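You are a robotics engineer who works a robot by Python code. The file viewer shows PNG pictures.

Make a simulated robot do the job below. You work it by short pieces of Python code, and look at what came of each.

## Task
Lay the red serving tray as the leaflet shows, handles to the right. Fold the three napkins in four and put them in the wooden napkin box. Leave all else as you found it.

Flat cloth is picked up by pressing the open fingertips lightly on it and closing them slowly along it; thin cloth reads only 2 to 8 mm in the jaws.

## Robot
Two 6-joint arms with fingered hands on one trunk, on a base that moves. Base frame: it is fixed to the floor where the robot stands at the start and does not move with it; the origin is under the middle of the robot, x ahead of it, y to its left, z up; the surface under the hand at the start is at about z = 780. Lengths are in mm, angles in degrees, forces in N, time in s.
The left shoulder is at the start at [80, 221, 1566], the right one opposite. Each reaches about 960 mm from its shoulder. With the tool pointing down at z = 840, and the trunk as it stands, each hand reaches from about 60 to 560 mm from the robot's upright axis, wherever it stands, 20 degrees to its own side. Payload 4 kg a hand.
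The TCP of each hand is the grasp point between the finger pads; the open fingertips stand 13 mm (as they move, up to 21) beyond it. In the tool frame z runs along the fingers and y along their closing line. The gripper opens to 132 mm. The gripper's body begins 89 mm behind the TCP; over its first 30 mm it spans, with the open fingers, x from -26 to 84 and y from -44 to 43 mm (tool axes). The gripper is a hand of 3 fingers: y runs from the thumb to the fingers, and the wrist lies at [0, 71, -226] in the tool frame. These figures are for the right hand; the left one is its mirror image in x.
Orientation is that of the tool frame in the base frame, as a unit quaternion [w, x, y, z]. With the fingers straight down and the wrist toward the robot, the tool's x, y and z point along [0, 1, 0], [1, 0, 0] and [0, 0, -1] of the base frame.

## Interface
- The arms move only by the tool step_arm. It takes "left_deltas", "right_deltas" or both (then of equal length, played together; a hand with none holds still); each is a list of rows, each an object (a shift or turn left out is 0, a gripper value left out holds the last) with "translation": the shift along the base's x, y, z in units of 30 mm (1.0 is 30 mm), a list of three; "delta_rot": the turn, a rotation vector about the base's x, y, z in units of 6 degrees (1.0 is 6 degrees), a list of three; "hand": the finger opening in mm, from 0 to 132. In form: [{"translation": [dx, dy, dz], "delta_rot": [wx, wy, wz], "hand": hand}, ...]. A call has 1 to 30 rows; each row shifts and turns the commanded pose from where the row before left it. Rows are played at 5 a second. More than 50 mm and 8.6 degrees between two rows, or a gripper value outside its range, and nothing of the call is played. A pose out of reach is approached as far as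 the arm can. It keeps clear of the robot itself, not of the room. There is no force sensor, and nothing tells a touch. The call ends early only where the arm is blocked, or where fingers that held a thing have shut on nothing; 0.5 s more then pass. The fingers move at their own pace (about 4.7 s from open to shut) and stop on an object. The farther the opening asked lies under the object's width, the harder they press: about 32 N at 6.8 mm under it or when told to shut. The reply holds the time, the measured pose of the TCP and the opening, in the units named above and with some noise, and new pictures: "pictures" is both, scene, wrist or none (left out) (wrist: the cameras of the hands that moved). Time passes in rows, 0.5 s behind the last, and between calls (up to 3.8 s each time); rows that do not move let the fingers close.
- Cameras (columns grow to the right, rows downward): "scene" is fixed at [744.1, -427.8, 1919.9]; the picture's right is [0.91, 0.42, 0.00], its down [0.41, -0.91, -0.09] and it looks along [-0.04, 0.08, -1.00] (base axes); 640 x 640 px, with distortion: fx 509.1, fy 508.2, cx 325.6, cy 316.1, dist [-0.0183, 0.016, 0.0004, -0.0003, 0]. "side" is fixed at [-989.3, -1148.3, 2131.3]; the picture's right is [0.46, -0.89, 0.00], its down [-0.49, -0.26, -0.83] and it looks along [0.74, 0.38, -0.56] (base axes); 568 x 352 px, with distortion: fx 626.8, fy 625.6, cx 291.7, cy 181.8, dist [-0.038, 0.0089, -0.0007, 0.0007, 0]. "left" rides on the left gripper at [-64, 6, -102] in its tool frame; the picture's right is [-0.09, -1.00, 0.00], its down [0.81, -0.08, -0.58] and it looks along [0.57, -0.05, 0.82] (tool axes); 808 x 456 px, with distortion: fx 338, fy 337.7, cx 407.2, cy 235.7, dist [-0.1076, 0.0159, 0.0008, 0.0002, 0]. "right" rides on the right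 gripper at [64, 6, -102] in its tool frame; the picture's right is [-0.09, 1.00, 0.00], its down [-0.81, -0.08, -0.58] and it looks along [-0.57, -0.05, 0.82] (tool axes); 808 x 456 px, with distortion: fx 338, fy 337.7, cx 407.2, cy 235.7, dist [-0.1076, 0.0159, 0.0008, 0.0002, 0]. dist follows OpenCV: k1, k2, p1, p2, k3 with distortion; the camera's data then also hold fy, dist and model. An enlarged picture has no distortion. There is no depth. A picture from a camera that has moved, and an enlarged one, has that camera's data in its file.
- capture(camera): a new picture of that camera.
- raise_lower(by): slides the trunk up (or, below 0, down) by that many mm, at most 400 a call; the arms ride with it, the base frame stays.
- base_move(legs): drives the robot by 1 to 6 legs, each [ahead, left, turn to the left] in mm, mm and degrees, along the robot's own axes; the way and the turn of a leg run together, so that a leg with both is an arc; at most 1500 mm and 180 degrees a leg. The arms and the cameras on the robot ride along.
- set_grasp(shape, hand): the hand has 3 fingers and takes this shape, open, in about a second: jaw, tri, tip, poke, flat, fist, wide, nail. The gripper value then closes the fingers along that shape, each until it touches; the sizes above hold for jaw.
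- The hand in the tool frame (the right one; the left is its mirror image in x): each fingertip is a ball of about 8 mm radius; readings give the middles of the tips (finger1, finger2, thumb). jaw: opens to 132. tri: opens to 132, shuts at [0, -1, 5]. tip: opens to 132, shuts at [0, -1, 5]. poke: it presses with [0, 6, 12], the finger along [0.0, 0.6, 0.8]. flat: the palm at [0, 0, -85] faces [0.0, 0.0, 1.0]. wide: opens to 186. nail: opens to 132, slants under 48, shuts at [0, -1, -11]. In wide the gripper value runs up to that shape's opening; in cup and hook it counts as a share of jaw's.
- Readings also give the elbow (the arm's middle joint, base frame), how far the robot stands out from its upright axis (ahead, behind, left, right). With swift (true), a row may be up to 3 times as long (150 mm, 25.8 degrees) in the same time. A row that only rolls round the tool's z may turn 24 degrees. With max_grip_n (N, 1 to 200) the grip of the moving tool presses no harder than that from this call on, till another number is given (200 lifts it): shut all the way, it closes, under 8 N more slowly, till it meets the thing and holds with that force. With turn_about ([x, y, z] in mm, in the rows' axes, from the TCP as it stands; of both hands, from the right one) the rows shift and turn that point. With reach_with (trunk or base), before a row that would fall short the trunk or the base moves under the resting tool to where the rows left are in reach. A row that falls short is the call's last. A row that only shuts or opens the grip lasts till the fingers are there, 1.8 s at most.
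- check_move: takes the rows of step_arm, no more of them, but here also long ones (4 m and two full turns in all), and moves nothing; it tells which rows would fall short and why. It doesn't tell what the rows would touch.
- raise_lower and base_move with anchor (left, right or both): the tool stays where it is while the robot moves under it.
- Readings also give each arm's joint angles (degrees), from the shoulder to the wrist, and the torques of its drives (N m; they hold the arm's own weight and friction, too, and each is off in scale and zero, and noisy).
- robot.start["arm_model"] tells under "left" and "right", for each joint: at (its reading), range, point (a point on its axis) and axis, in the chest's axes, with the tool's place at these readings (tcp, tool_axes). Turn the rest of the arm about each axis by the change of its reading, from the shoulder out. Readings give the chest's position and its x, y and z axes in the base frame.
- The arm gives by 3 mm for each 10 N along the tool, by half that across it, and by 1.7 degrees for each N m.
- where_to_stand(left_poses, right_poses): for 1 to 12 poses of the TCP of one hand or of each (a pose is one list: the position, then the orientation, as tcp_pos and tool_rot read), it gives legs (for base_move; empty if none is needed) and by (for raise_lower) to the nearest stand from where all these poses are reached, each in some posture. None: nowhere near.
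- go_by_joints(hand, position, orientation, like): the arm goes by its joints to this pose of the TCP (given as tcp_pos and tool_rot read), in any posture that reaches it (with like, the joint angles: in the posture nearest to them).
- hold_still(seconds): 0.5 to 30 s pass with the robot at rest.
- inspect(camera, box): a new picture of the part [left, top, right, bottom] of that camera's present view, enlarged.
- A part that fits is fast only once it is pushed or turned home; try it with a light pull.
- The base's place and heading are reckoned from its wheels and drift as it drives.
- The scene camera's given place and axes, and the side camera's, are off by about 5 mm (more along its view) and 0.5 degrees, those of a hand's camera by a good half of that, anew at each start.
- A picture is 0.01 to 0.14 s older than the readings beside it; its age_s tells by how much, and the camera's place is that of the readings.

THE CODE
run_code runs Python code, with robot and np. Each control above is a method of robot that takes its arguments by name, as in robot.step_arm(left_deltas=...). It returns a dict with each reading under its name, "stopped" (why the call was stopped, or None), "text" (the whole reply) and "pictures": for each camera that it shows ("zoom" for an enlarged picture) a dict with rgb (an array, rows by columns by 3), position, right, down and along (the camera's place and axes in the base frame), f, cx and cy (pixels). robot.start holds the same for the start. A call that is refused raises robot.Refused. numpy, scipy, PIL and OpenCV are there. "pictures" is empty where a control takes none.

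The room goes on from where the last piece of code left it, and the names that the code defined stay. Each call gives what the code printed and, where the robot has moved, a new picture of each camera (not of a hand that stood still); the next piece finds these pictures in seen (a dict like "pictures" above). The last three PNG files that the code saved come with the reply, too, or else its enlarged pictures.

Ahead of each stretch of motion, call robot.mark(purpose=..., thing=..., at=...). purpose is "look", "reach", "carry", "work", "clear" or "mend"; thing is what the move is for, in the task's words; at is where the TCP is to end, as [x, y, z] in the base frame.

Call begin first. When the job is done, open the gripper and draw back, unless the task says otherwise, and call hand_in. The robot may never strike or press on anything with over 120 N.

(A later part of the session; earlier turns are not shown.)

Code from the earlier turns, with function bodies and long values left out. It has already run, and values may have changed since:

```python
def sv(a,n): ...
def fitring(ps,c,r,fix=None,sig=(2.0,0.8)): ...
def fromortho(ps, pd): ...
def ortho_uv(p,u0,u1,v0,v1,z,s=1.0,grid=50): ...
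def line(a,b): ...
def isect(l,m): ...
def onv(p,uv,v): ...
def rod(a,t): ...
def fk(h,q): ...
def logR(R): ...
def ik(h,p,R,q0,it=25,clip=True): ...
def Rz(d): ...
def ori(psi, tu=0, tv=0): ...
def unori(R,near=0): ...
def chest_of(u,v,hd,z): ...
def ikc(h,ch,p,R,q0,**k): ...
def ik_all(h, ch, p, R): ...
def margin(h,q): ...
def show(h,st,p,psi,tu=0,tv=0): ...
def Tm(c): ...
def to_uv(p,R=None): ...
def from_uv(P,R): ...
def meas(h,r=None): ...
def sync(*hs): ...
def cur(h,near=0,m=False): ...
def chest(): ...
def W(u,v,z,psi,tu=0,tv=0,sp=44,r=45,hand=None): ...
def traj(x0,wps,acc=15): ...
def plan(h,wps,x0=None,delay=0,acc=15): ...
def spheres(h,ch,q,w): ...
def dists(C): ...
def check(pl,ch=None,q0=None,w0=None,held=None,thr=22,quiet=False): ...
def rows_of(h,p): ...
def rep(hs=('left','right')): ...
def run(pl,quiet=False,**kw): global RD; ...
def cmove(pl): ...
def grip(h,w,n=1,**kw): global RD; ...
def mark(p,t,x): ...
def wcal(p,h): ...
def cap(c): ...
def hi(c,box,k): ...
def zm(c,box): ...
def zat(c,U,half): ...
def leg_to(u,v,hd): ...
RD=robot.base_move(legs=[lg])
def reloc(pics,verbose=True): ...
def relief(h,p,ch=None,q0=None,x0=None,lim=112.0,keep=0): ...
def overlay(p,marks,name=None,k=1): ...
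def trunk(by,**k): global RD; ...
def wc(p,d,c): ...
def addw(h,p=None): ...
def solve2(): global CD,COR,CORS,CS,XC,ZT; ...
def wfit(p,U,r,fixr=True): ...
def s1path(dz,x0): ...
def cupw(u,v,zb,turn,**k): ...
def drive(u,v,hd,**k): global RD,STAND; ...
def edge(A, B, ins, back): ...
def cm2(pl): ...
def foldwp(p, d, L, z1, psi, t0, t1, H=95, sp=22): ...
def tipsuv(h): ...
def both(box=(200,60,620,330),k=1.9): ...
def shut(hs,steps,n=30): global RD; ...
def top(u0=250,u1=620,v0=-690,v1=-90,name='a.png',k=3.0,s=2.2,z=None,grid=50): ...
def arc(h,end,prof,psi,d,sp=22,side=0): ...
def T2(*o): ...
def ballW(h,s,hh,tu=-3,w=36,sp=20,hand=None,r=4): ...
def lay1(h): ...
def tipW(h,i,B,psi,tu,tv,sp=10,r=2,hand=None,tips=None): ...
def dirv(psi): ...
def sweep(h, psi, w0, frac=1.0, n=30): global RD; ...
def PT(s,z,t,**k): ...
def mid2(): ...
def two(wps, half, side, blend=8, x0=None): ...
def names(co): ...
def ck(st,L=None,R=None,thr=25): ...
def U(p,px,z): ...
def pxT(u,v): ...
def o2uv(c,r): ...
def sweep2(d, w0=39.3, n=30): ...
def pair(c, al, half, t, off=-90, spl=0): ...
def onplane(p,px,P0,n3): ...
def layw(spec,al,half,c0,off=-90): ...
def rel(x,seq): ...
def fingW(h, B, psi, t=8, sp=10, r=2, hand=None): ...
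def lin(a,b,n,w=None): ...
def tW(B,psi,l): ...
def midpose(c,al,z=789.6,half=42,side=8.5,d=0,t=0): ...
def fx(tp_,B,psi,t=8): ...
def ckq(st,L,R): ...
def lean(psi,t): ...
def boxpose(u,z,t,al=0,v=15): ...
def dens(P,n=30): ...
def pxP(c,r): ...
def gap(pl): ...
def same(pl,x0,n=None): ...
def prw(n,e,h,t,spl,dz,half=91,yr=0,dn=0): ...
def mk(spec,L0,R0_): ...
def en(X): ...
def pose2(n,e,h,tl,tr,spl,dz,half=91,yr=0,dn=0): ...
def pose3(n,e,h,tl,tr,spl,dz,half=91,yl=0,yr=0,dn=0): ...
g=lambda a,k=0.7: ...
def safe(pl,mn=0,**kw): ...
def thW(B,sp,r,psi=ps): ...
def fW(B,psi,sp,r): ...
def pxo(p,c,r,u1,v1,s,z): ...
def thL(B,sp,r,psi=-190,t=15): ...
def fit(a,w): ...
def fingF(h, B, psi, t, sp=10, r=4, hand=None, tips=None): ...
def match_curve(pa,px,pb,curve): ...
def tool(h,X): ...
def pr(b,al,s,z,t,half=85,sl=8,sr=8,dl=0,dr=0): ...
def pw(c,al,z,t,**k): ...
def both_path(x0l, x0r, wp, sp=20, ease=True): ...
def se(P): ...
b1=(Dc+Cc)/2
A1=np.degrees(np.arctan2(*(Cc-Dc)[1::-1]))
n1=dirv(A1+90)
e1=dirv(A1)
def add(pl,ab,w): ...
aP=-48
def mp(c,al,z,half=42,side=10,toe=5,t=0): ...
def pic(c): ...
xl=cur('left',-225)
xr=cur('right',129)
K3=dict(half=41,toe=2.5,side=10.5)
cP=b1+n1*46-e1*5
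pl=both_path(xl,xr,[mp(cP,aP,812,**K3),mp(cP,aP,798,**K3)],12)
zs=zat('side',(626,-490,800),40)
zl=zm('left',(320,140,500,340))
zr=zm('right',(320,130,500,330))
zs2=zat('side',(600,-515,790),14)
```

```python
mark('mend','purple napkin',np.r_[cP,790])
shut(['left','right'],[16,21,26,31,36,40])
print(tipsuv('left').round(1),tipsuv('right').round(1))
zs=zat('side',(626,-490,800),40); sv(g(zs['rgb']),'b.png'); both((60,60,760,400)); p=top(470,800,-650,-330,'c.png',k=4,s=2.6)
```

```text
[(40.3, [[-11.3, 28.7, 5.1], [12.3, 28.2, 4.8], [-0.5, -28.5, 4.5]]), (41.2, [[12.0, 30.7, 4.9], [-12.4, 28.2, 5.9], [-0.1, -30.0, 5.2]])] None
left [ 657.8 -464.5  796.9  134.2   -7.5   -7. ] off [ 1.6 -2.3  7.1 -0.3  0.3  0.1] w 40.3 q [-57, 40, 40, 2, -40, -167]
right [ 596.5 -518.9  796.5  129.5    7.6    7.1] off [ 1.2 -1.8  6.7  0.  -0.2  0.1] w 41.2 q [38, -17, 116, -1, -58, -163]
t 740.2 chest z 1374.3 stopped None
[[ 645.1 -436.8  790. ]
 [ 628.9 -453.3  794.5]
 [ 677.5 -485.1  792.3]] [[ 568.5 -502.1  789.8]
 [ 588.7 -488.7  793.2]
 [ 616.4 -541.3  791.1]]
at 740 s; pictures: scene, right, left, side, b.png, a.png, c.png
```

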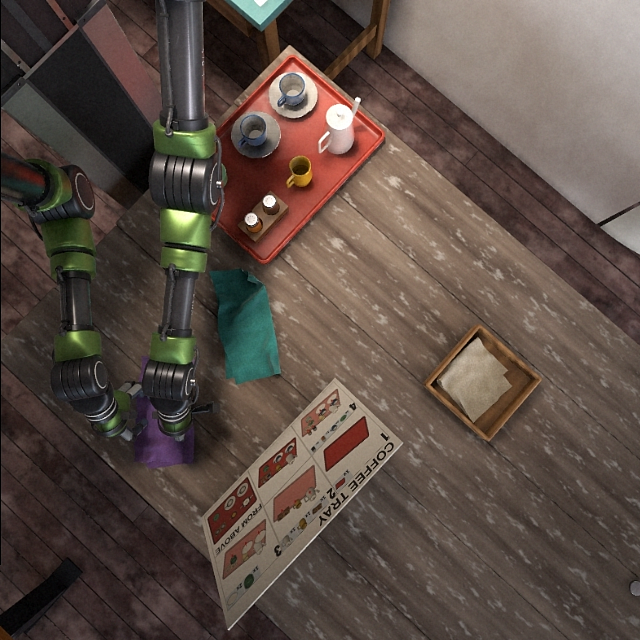

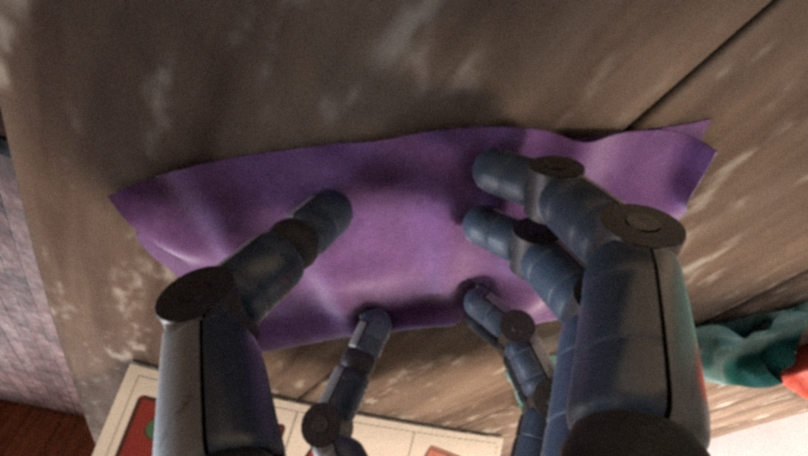

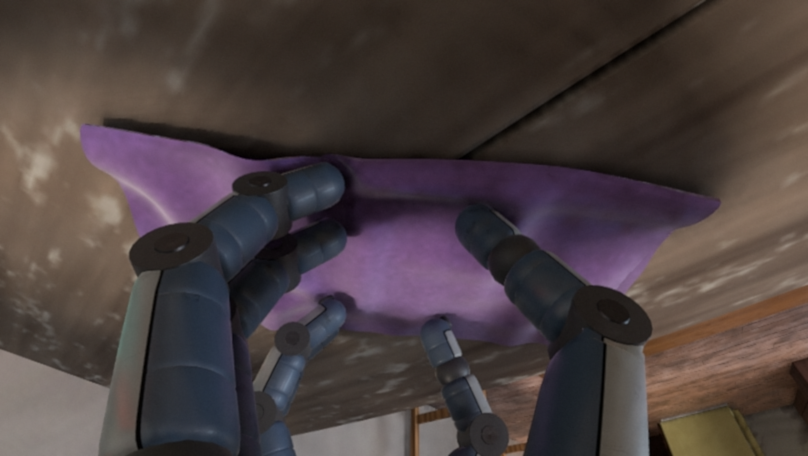

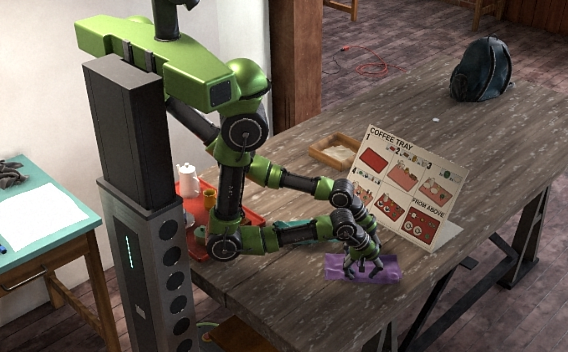

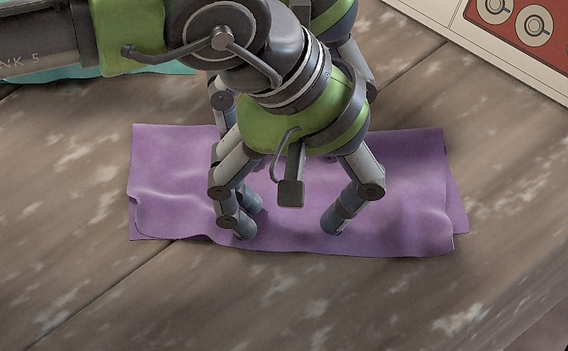

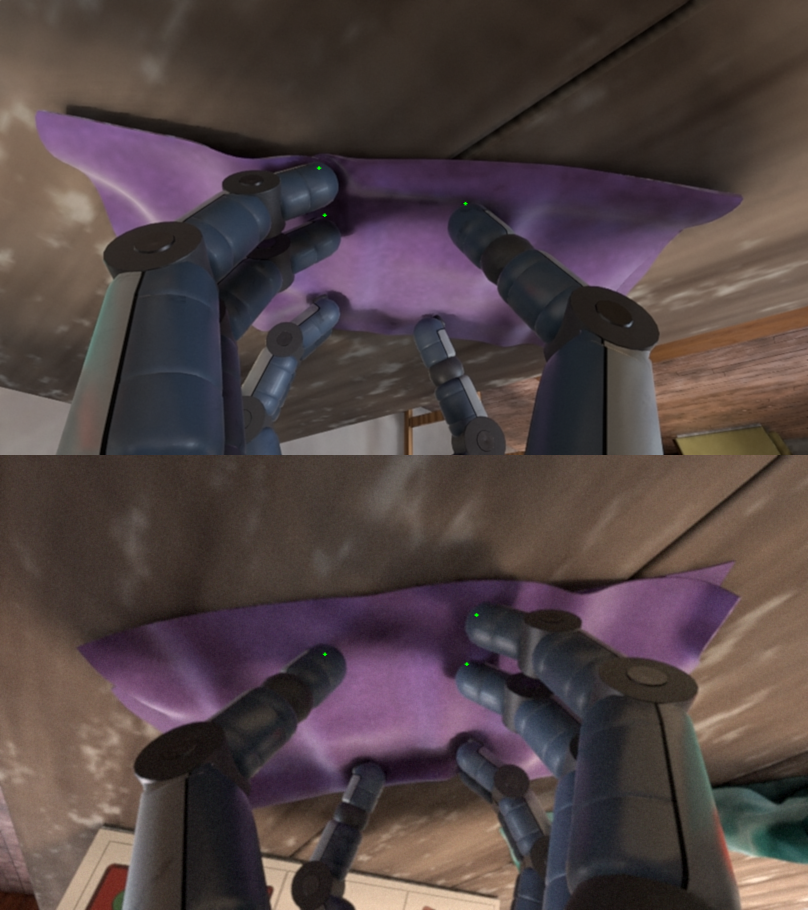

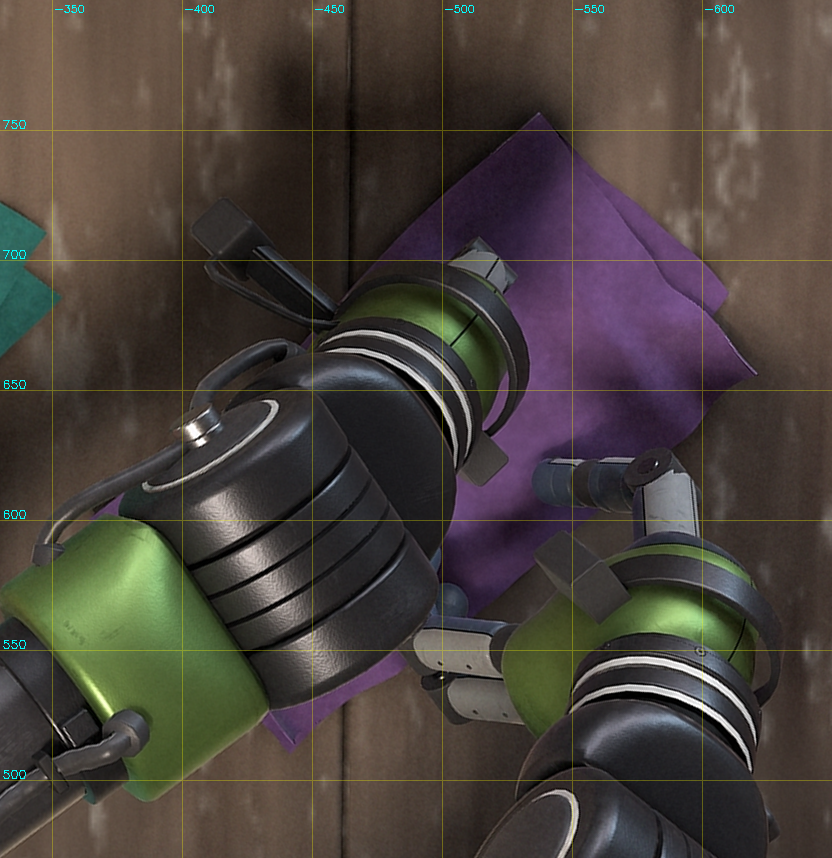

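```python
for nm,px,z in (('Dc',(129,240),783),('A',(141,234),790),('Fn',(132,125),793),('Ff',(443,128),793),('C',(469,232),783),('B',(454,249),787)):
    X=U(zs,px,z); print(nm,X,se(X))
print('scene',[se(P) for P in ((511,-443),(603,-367),(757,-537),(686,-610),(656,-621))])
def mp2(b,al,sL,sR,e,z,lL,lR,tL=0,tR=0,toe=2.5,zL=None):
    n=dirv(al+90); d=dirv(al)
    return np.r_[b+n*sL+d*e,zL or z,al-180+toe,-n*lL+d*tL],np.r_[b+n*sR+d*e,z,al+180-toe,n*lR+d*tR]
xl=cur('left',-225); xr=cur('right',129)
for lL,lR,sL,sR in ((21,2,90,14),(19,3,90,12)):
    L,R=mp2(b1,A1,sL,sR,0,792,lL,lR,-4,-0.5)
    T=lambda h,x:(x[:3]+np.array([[-12,28,5.2],[12,28,5.2],[0,-29,4.2]])@ori(*x[3:]).T)
    print([(se(t),round(t[2],1)) for t in T('left',L)],[(se(t),round(t[2],1)) for t in T('right',R)])
    pl=both_path(xl,xr,[(L+[0,0,12,0,0,0],R+[0,0,12,0,0,0]),(L,R)],3); check(pl); cm2(pl)
```

```text
Dc [ 510.2 -441.6  783. ] (-8.3, -117.8)
A [ 515.1 -448.5  790. ] (-9.2, -109.4)
Fn [ 597.2 -366.7  793. ] (106.5, -115.8)
Ff [ 757.1 -535.2  793. ] (113.7, 116.4)
C [ 687.2 -610.7  783. ] (11.3, 126.2)
B [ 661.5 -615.8  787. ] (-11.3, 112.9)
scene [(-8.6, -116.2), (110.6, -111.7), (112.4, 117.7), (10.9, 124.9), (-18.8, 113.2)]
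[((98.6, -28.9), np.float64(785.2)), ((76.2, -27.6), np.float64(793.8)), ((89.3, 28.6), np.float64(785.7))] [((27.4, -27.5), np.float64(787.5)), ((3.4, -28.5), np.float64(786.7)), ((12.9, 28.9), np.float64(787.5))]
left rows 12 ik err 44.8 margin -8 @11 [-52, 56, 8, 28, -28, -172] max step 8 end [-52, 56, 8, 28, -28, -172]
right rows 12 ik err 0.0 margin 10 @0 [37, -16, 114, -2, -58, -162] max step 3 end [29, -14, 113, -14, -62, -155]
  near: {'l:table': (-4, 'tip', 0), 'r:table': (-4, 'tip', 0)} arms (14, 'tip', 'fing', 11)
left hand would fall short: row 11 (row 11: joint 6 at its end (1 is at the shoulder); short by 5.0 mm and 1.0 degrees; another posture of the arm reaches the last pose; with reach_with the robot looks for a place from which the rows are in reach)
left fingertips at the last pose, as now bent (base frame): [[500.0, -604.0, 785.0], [480.0, -615.0, 794.0], [516.0, -661.0, 786.0]]
right fingertips at the last pose, as now bent (base frame): [[413.0, -642.0, 786.0], [436.0, -636.0, 787.0], [447.0, -694.0, 787.0]]
[((98.8, -28.9), np.float64(785.5)), ((76.1, -27.6), np.float64(793.3)), ((89.5, 28.6), np.float64(785.6))] [((25.5, -27.5), np.float64(787.7)), ((1.5, -28.5), np.float64(786.5)), ((11.0, 28.9), np.float64(787.5))]
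left rows 12 ik err 34.1 margin -3 @11 [-53, 53, 13, 22, -31, -172] max step 5 end [-53, 53, 13, 22, -31, -172]
right rows 12 ik err 0.0 margin 10 @0 [37, -16, 114, -2, -58, -162] max step 3 end [30, -14, 113, -12, -61, -156]
  near: {'l:table': (-4, 'tip', 0), 'r:table': (-4, 'tip', 0)} arms (14, 'wrist', 'wrist', 0)
every row is in reach
left fingertips at the last pose, as now bent (base frame): [[500.0, -603.0, 786.0], [480.0, -615.0, 793.0], [516.0, -661.0, 786.0]]
right fingertips at the last pose, as now bent (base frame): [[411.0, -643.0, 786.0], [435.0, -636.0, 787.0], [446.0, -695.0, 787.0]]
at 740 s; pictures: scene, side
```

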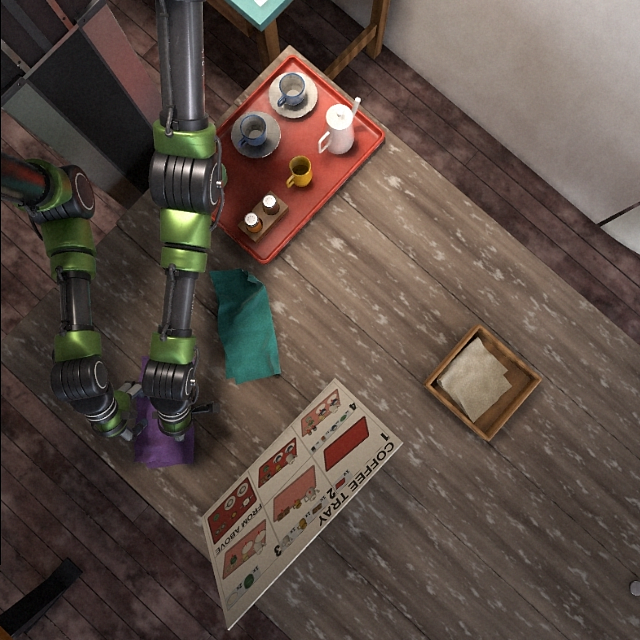

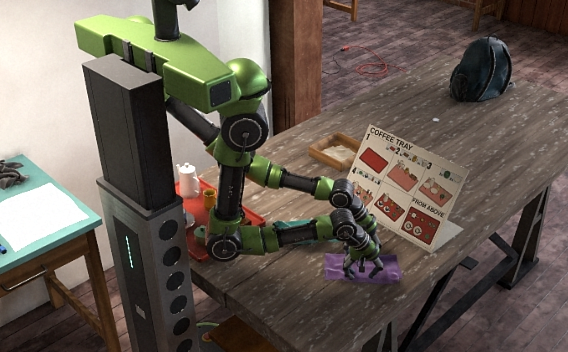

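```python
def mp2(b,al,sL,sR,e,z,lL,lR,tL=0,tR=0,dL=2.5,dR=-2.5,zL=None):
    n=dirv(al+90); d=dirv(al)
    return np.r_[b+n*sL+d*e,zL or z,al-180+dL,-n*lL+d*tL],np.r_[b+n*sR+d*e,z,al+180+dR,n*lR+d*tR]
for zt in (1340,1320):
  for lL,lR,sL,sR,dL,dR in ((21,2,90,14,4,2),(21,2,90,14,3,3),(22,2,90,16,4,3)):
    L,R=mp2(b1,A1,sL,sR,1,792,lL,lR,-4,-0.5,dL,dR); print(zt,lL,dL,dR,ckq((224.7,-109.2,0.3,zt),L,R))
print(chest(),RD['right_elbow'],RD['left_elbow'])
```

```text
1340 21 4 2 L[-52, 43, 39, 17, -45, -173] m0 R[30, -14, 119, -10, -66, -162] m9 {'l:table': (-4, 'tip', 0), 'r:table': (-2, 'tip', 0)} arms (20, 'wrist', 'wrist', 0)
1340 21 3 3 L[-52, 43, 39, 18, -45, -174] m-2 R[31, -14, 119, -9, -66, -164] m8 {'l:table': (-4, 'tip', 0), 'r:table': (-2, 'tip', 0)} arms (23, 'wrist', 'wrist', 0)
1340 22 4 3 L[-52, 43, 39, 18, -45, -173] m-1 R[30, -14, 119, -9, -66, -163] m8 {'l:table': (-4, 'tip', 0), 'r:table': (-2, 'tip', 0)} arms (23, 'wrist', 'wrist', 0)
1320 21 4 2 L[-52, 42, 45, 15, -50, -171] m1 R[30, -14, 122, -9, -70, -163] m9 {'l:table': (-4, 'tip', 0), 'r:table': (-2, 'tip', 0)} arms (20, 'wrist', 'wrist', 0)
1320 21 3 3 L[-52, 42, 45, 16, -50, -172] m0 R[31, -14, 122, -9, -69, -164] m7 {'l:table': (-4, 'tip', 0), 'r:table': (-2, 'tip', 0)} arms (23, 'wrist', 'wrist', 0)
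1320 22 4 3 L[-52, 42, 44, 17, -50, -172] m0 R[30, -14, 122, -9, -69, -164] m8 {'l:table': (-4, 'tip', 0), 'r:table': (-2, 'tip', 0)} arms (23, 'wrist', 'wrist', 0)
(array([ 222.9, -107.9, 1374.3]), array([[ 1., -0.,  0.],
       [ 0.,  1., -0.],
       [-0.,  0.,  1.]])) [161.0, -342.0, 1004.0] [407.0, -237.0, 1114.0]
at 740 s; pictures: none, as the robot has not moved
```

```python
mark('mend','purple napkin',np.r_[b1+n1*52,792])
L0,R0_=cur('left',-225),cur('right',129)
up_=lambda x,dz:x+np.r_[0,0,dz,0,0,0]
run({'left':[(up_(L0,8),40),(up_(L0,16),42),(up_(L0,20),44)],'right':[(up_(R0_,8),40),(up_(R0_,16),42),(up_(R0_,20),44)]})
trunk(-50,anchor='both')
zs=zat('side',(626,-490,800),40); sv(g(zs['rgb']),'b.png'); both((60,60,760,400))
```

```text
left [ 655.7 -462.1  809.7  134.3   -7.6   -7. ] off [-0.5  0.1 -0.1 -0.2  0.2  0. ] w 43.7 q [-57, 38, 46, 2, -44, -167]
right [ 594.7 -516.6  809.3  129.4    7.8    7. ] off [-0.6  0.5 -0.5 -0.1  0.   0. ] w 44.6 q [38, -17, 118, -1, -60, -162]
t 741.5 chest z 1374.0 stopped None
left [ 656.1 -462.1  810.   134.3   -7.6   -7. ] off [0. 0. 0. 0. 0. 0.] w 43.7 q [-57, 37, 57, 1, -53, -166]
right [ 595.  -517.   809.8  129.4    7.8    7. ] off [0. 0. 0. 0. 0. 0.] w 44.6 q [38, -16, 126, -1, -69, -163]
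t 742.8 chest z 1324.4 stopped None
at 743 s; pictures: scene, right, left, side, b.png, a.png
```

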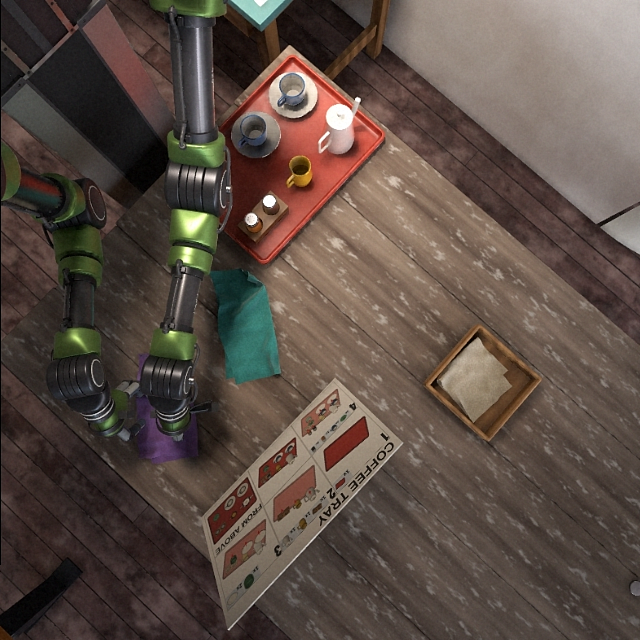

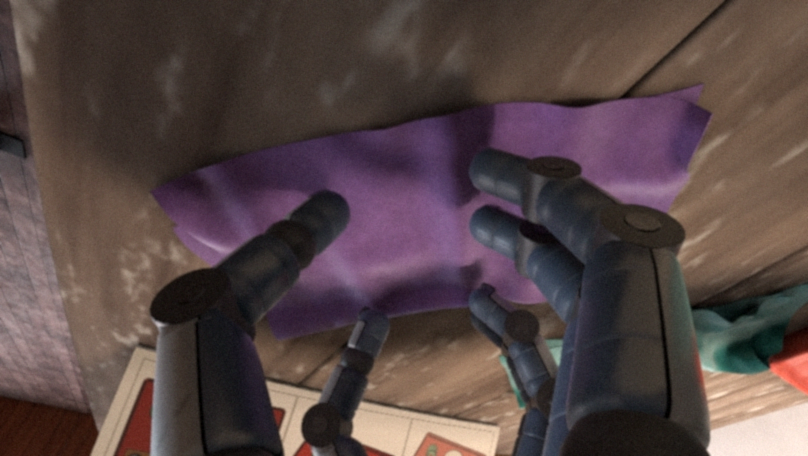

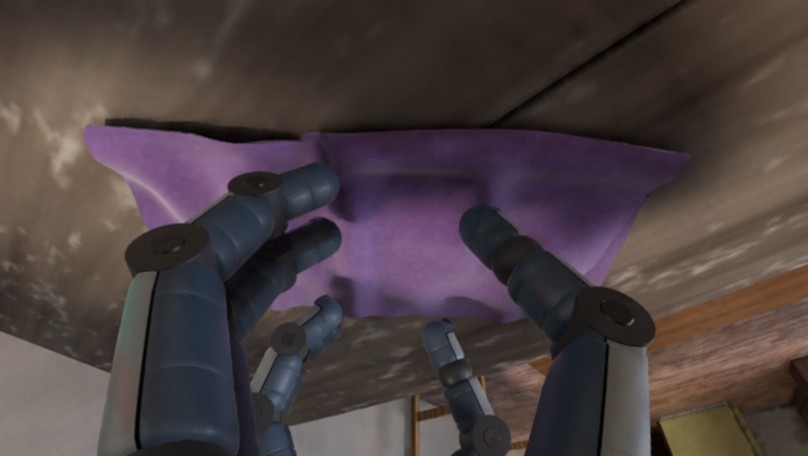

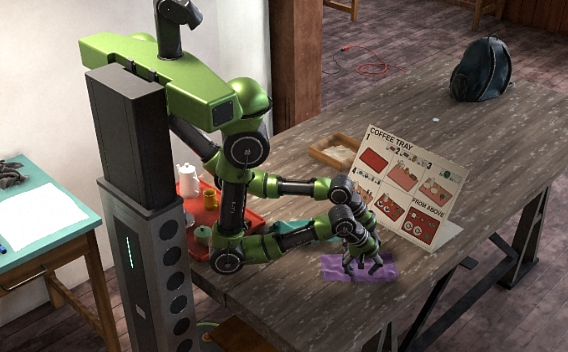

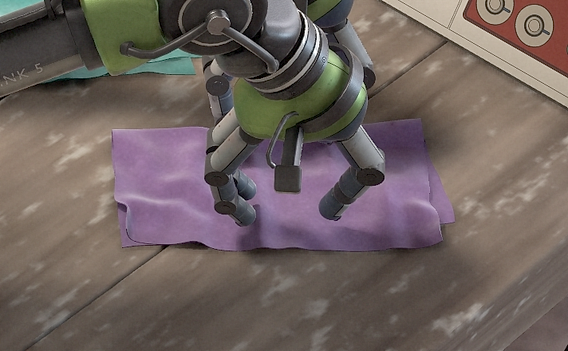

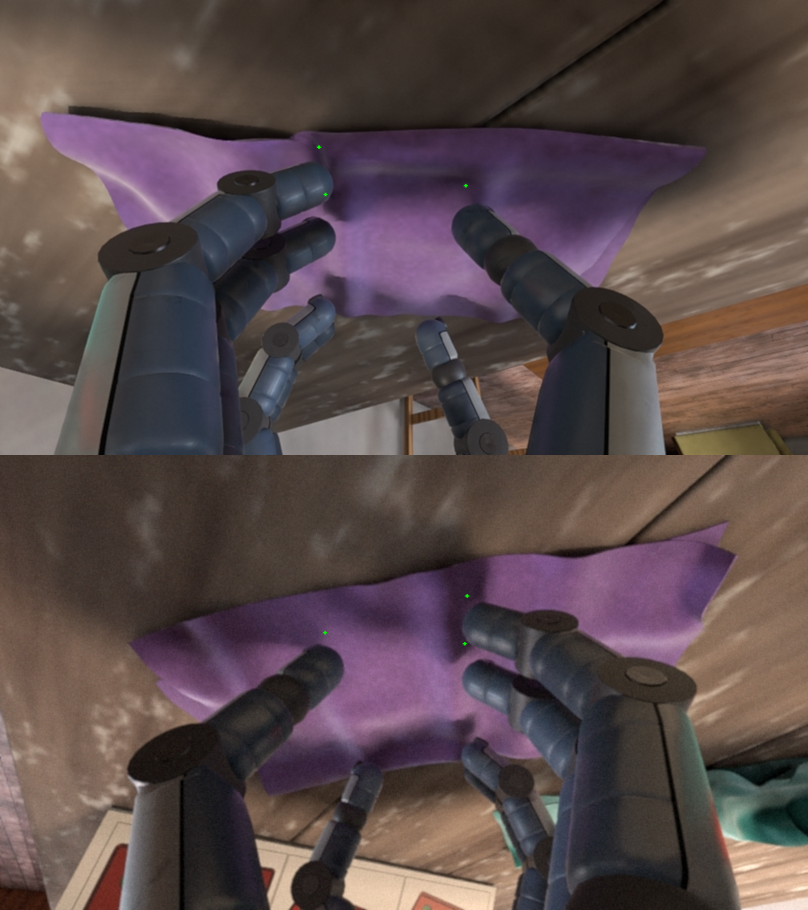

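```python
PP={}
for nm,px,z in (('Dc',(121,247),783),('A',(132,241),790),('Fn',(111,129),793),('Ff',(421,119),793),('C',(455,222),783),('B',(441,238),787),('edge',(290,248),785)):
    X=U(zs,px,z); PP[nm]=X[:2]; print(nm,X,se(X))
pL=seen['left']; pR=seen['right']
for nm,p_,px,z in (('Fn',pL,(85,127),793),('Ff',pL,(691,156),791),('Fm',pL,(400,131),790),('Dc',pR,(703,85),783),('B',pR,(150,192),786),('C',pR,(175,229),783),('edge',pR,(400,124),785)):
    X=U(p_,px,z); print('hand',nm,X,se(X))
p=top(470,800,-650,-330,'c.png',k=4,s=2.6)
```

```text
Dc [ 500.8 -442.4  783. ] (-15.8, -123.4)
A [ 505.1 -448.7  790. ] (-16.8, -115.9)
Fn [ 582.8 -358.5  793. ] (101.2, -131.5)
Ff [ 754.  -517.2  793. ] (123.4, 100.9)
C [ 688.8 -597.2  783. ] (21.5, 117.2)
B [ 664.3 -602.4  787. ] (-0.3, 104.8)
edge [ 582.5 -530.5  785. ] (-13.5, -3.3)
hand Fn [ 589.8 -357.3  793. ] (107.2, -127.7)
hand Ff [ 757.4 -515.4  791. ] (127.1, 101.8)
hand Fm [ 675.8 -438.9  790. ] (117.1, -9.6)
hand Dc [ 503.6 -444.7  783. ] (-15.3, -119.9)
hand B [ 665.5 -603.4  786. ] (-0.0, 106.3)
hand C [ 688.  -590.9  783. ] (25.1, 112.0)
hand edge [ 581.4 -527.8  785. ] (-12.5, -6.0)
at 743 s; pictures: c.png
```

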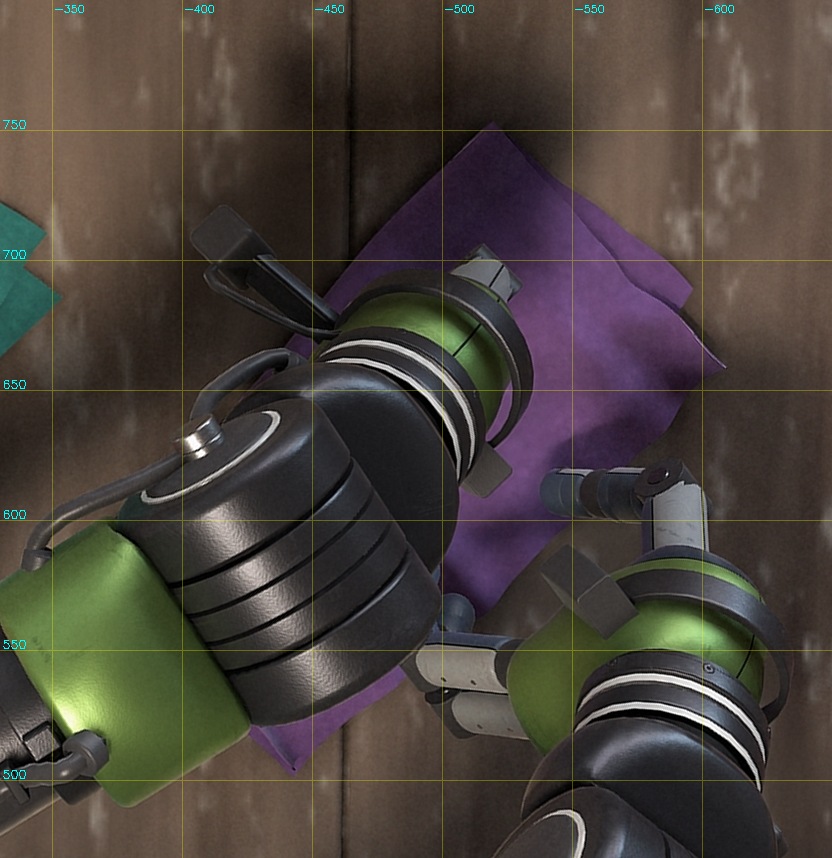

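```python
b2=np.array([593.,-520.]); A2=-43.5
xl=cur('left',-225); xr=cur('right',129)
KQ=dict(lL=21,lR=1.5,dL=2.5,dR=-1.5)
def st2(z,tL=-4,tR=-0.5,dz=1.5): return mp2(b2,A2,95,18,0,z,tL=tL,tR=tR,zL=z+dz,**KQ)
pl={'left':[],'right':[]}
a=both_path(xl,xr,[st2(806)],2.2,ease=False); print(len(a['left'])); pl=a
for z in (800,795,792,790.8): add(pl,st2(z),None)
safe(pl,10); cm2(pl)
T=lambda h,x:(x[:3]+np.array([[-12,30,5.2],[12,30,5.2],[0,-31,4.2]])@ori(*x[3:]).T)
print(T('left',pl['left'][-1][0]).round(1),T('right',pl['right'][-1][0]).round(1))
```

```text
7
left rows 11 ik err 0.0 margin 5 @10 [-52, 38, 51, 13, -51, -167] max step 2 end [-52, 38, 51, 13, -51, -167]
right rows 11 ik err 0.0 margin 9 @6 [29, -13, 123, -10, -72, -163] max step 2 end [29, -14, 121, -10, -69, -163]
  near: {'l:table': (-3, 'tip', 10), 'r:table': (-3, 'tip', 10)} arms (14, 'wrist', 'wrist', 0)
every row is in reach
left fingertips at the last pose, as now bent (base frame): [[496.0, -589.0, 784.0], [479.0, -602.0, 794.0], [520.0, -648.0, 785.0]]
right fingertips at the last pose, as now bent (base frame): [[414.0, -639.0, 785.0], [435.0, -627.0, 786.0], [453.0, -687.0, 786.0]]
[[ 641.8 -423.6  785.7]
 [ 627.4 -440.8  794.2]
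 [ 680.1 -472.6  785.8]] [[ 592.7 -477.1  786.2]
 [ 575.8 -494.1  785.6]
 [ 627.4 -528.8  786.3]]
at 743 s; pictures: scene, side
```

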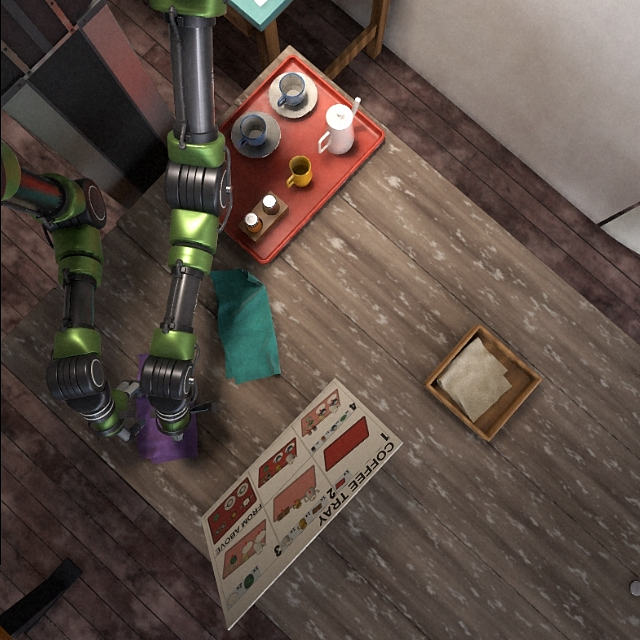

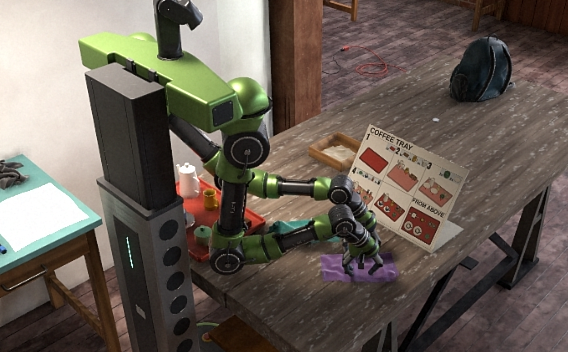

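```python
pl=both_path(xl,xr,[st2(806,-3.6)],2.2,ease=False)
for z in (800,795,792,790.6): add(pl,st2(z,-3.6),None)
mark('reach','purple napkin',np.r_[b2+dirv(A2+90)*56,791]); run(pl)
print(tipsuv('left').round(1),tipsuv('right').round(1))
both((200,60,620,330))
```

```text
left [ 659.3 -451.5  797.1  139.   -16.9  -13.2] off [ 0.9 -0.4  5.  -0.   0.2 -0.4] w 43.1 q [-52, 37, 54, 13, -51, -166]
right [ 605.6 -507.   794.8  134.9    1.     1.4] off [ 0.2 -0.1  4.2 -0.1  0.4 -0. ] w 44.3 q [29, -14, 122, -10, -69, -163]
t 745.5 chest z 1324.9 stopped None
[[ 642.3 -423.5  790.7]
 [ 628.3 -441.   798.8]
 [ 680.6 -472.6  791.3]] [[ 576.2 -494.8  790. ]
 [ 593.5 -477.4  790.6]
 [ 627.3 -529.6  790.6]]
at 746 s; pictures: scene, right, left, side, a.png
```

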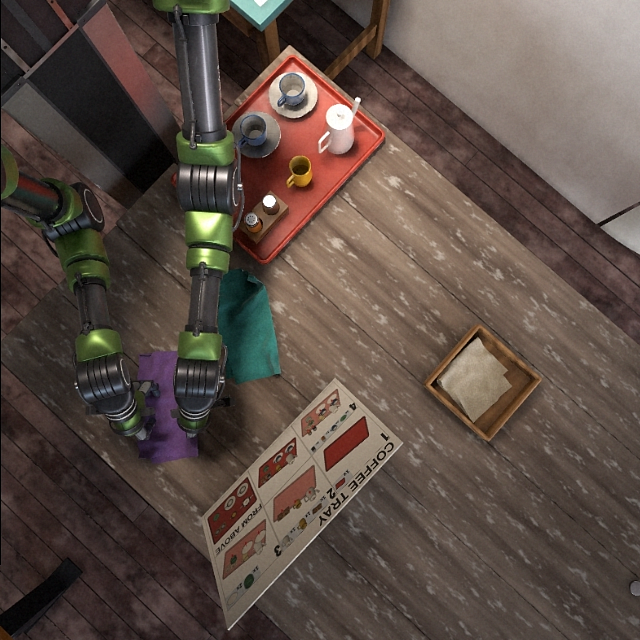

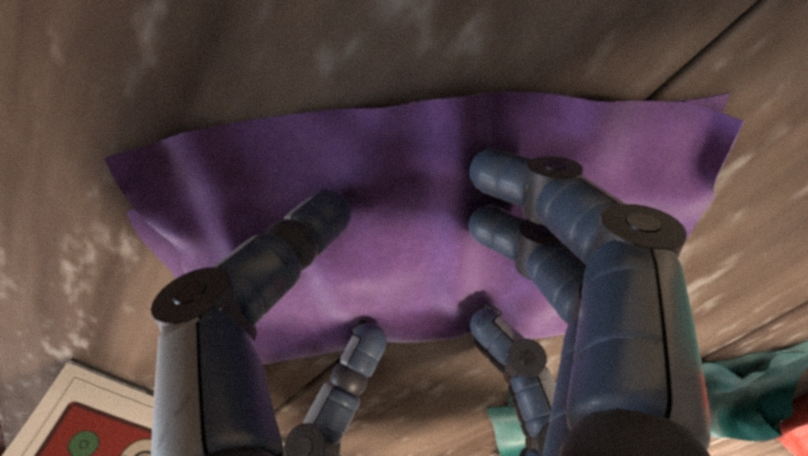

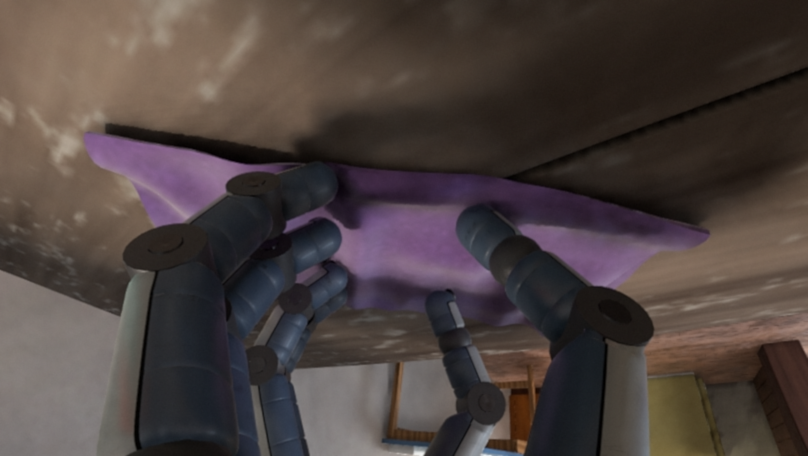

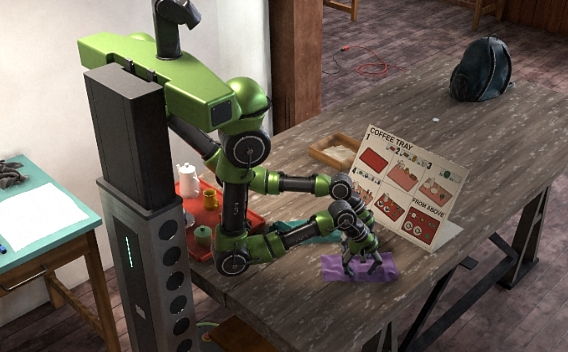

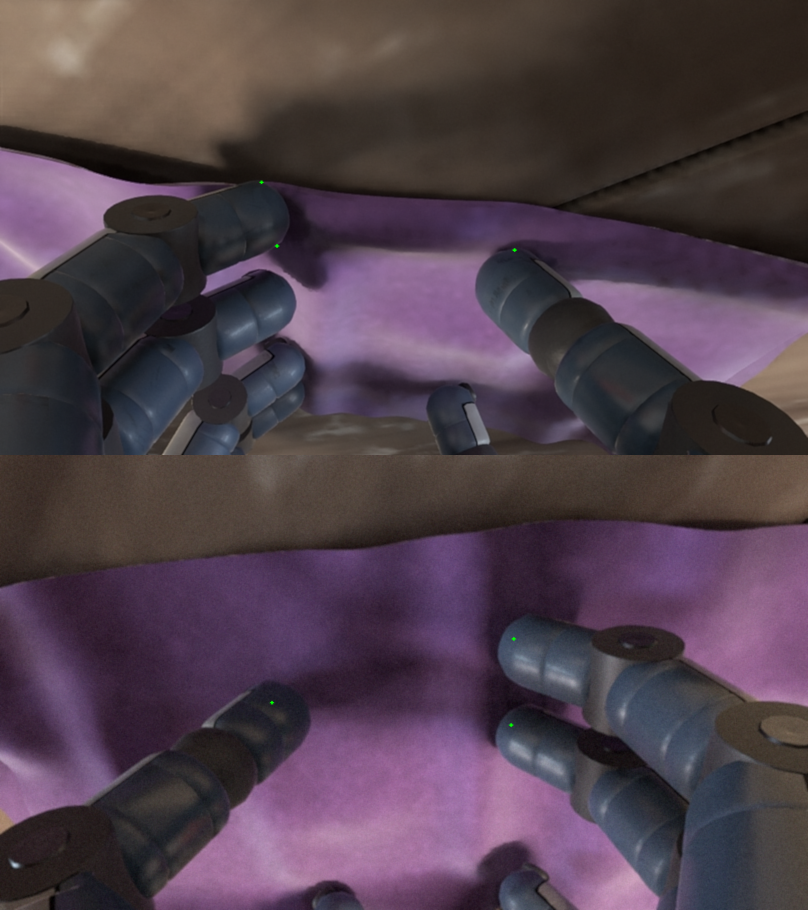

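```python
zs0=zat('side',(626,-490,800),40)
pl={'left':[],'right':[]}
for w,tL in ((39,-3.9),(34,-4.3),(29,-4.8),(25,-5.2)): add(pl,st2(790.6,tL),w)
run(pl,max_grip_n=30)
print(tipsuv('left').round(1),tipsuv('right').round(1))
zs=zat('side',(626,-490,800),40); sv(np.vstack([g(zs0['rgb']),g(zs['rgb'])]),'b.png'); both((200,60,620,330))
```

```text
left [ 659.3 -450.7  794.8  139.2  -18.3  -11.6] off [ 0.9  0.4  2.7  0.2 -0.1  0. ] w 12.1 q [-52, 38, 51, 13, -52, -166]
right [ 606.  -506.9  792.4  134.9    1.     1.4] off [ 0.6  0.   1.8 -0.1  0.4 -0. ] w 13.6 q [29, -14, 122, -10, -69, -163]
t 747.0 chest z 1324.8 stopped None
[[ 659.8 -436.2  790. ]
 [ 643.7 -454.   797.2]
 [ 665.1 -456.6  792. ]] [[ 590.7 -509.3  789.2]
 [ 606.7 -490.5  788.8]
 [ 612.9 -513.6  792.4]]
at 747 s; pictures: scene, right, left, side, b.png, a.png
```

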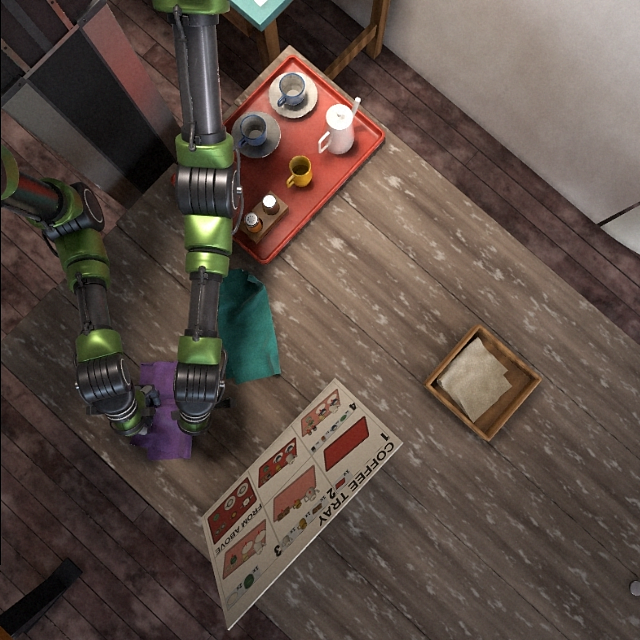

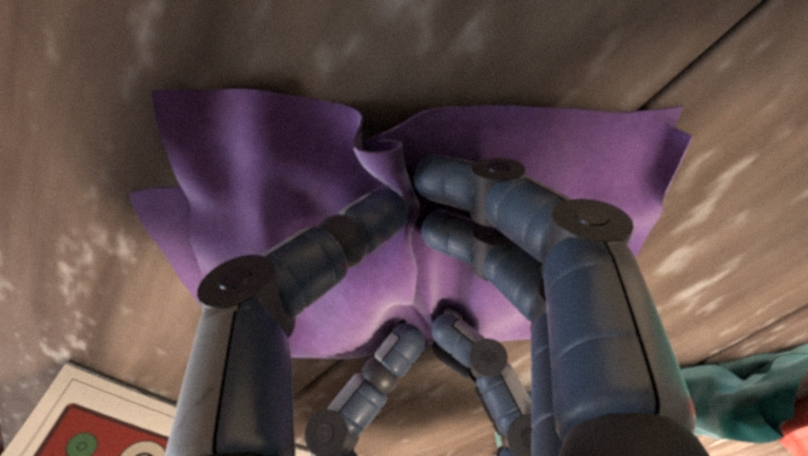

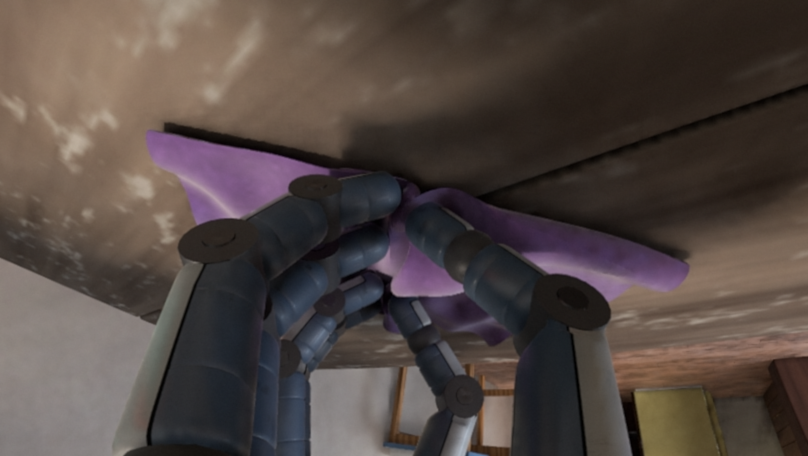

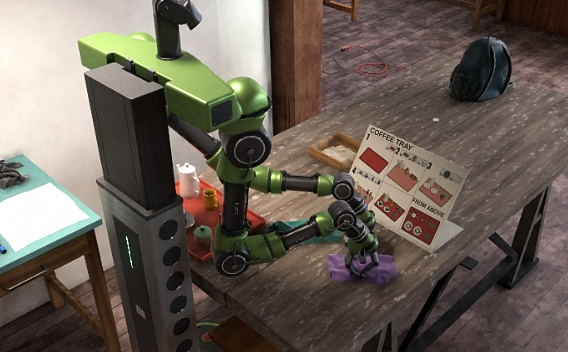

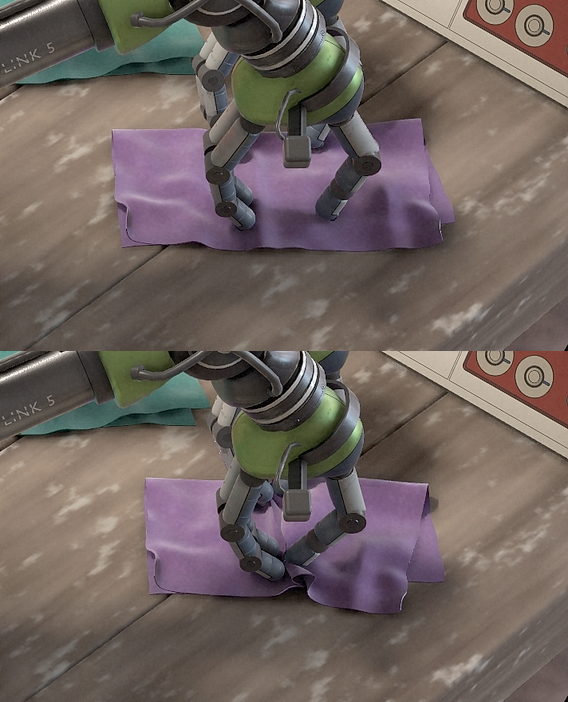

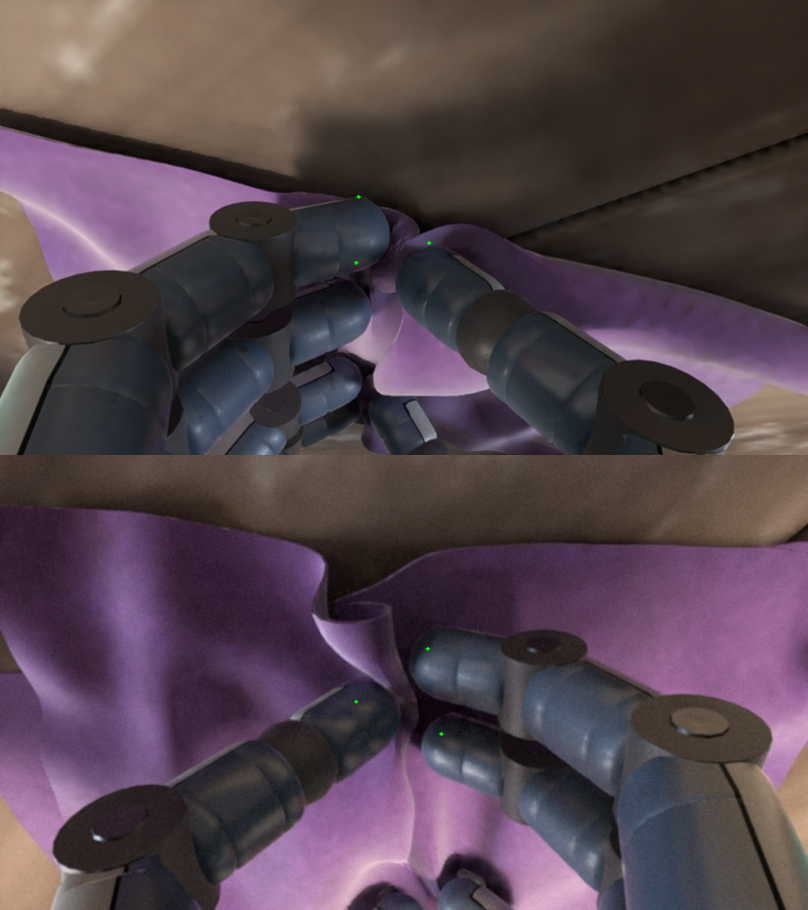

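```python
mark('mend','purple napkin',np.r_[b2+dirv(A2+90)*56,791])
pl={'left':[],'right':[]}
for w,tL in ((18,-5.2),(23,-5),(28,-4.8),(33,-4.6),(38,-4.4),(44,-4.2),(44,-4.2)): add(pl,st2(790.6,tL,-1.2),w)
run(pl)
print(tipsuv('left').round(1),tipsuv('right').round(1))
zs=zat('side',(626,-490,800),40); sv(np.vstack([g(zs0['rgb']),g(zs['rgb'])]),'b.png'); both((60,60,760,400))
```

```text
left [ 658.4 -450.7  793.3  139.1  -17.9  -12.3] off [ 0.   0.4  1.2  0.1 -0.4  0.1] w 26.7 q [-52, 38, 52, 13, -52, -166]
right [ 605.2 -507.   790.6  134.9    0.2    1.9] off [-0.2 -0.1  0.  -0.1  0.1 -0. ] w 24.8 q [29, -14, 122, -10, -70, -163]
t 749.3 chest z 1324.4 stopped None
[[ 652.  -430.2  789.6]
 [ 646.2 -453.1  798.9]
 [ 663.9 -453.5  796.5]] [[ 587.5 -507.6  790.7]
 [ 607.7 -492.1  791.6]
 [ 609.  -511.7  795.5]]
at 750 s; pictures: scene, right, left, side, b.png, a.png
```

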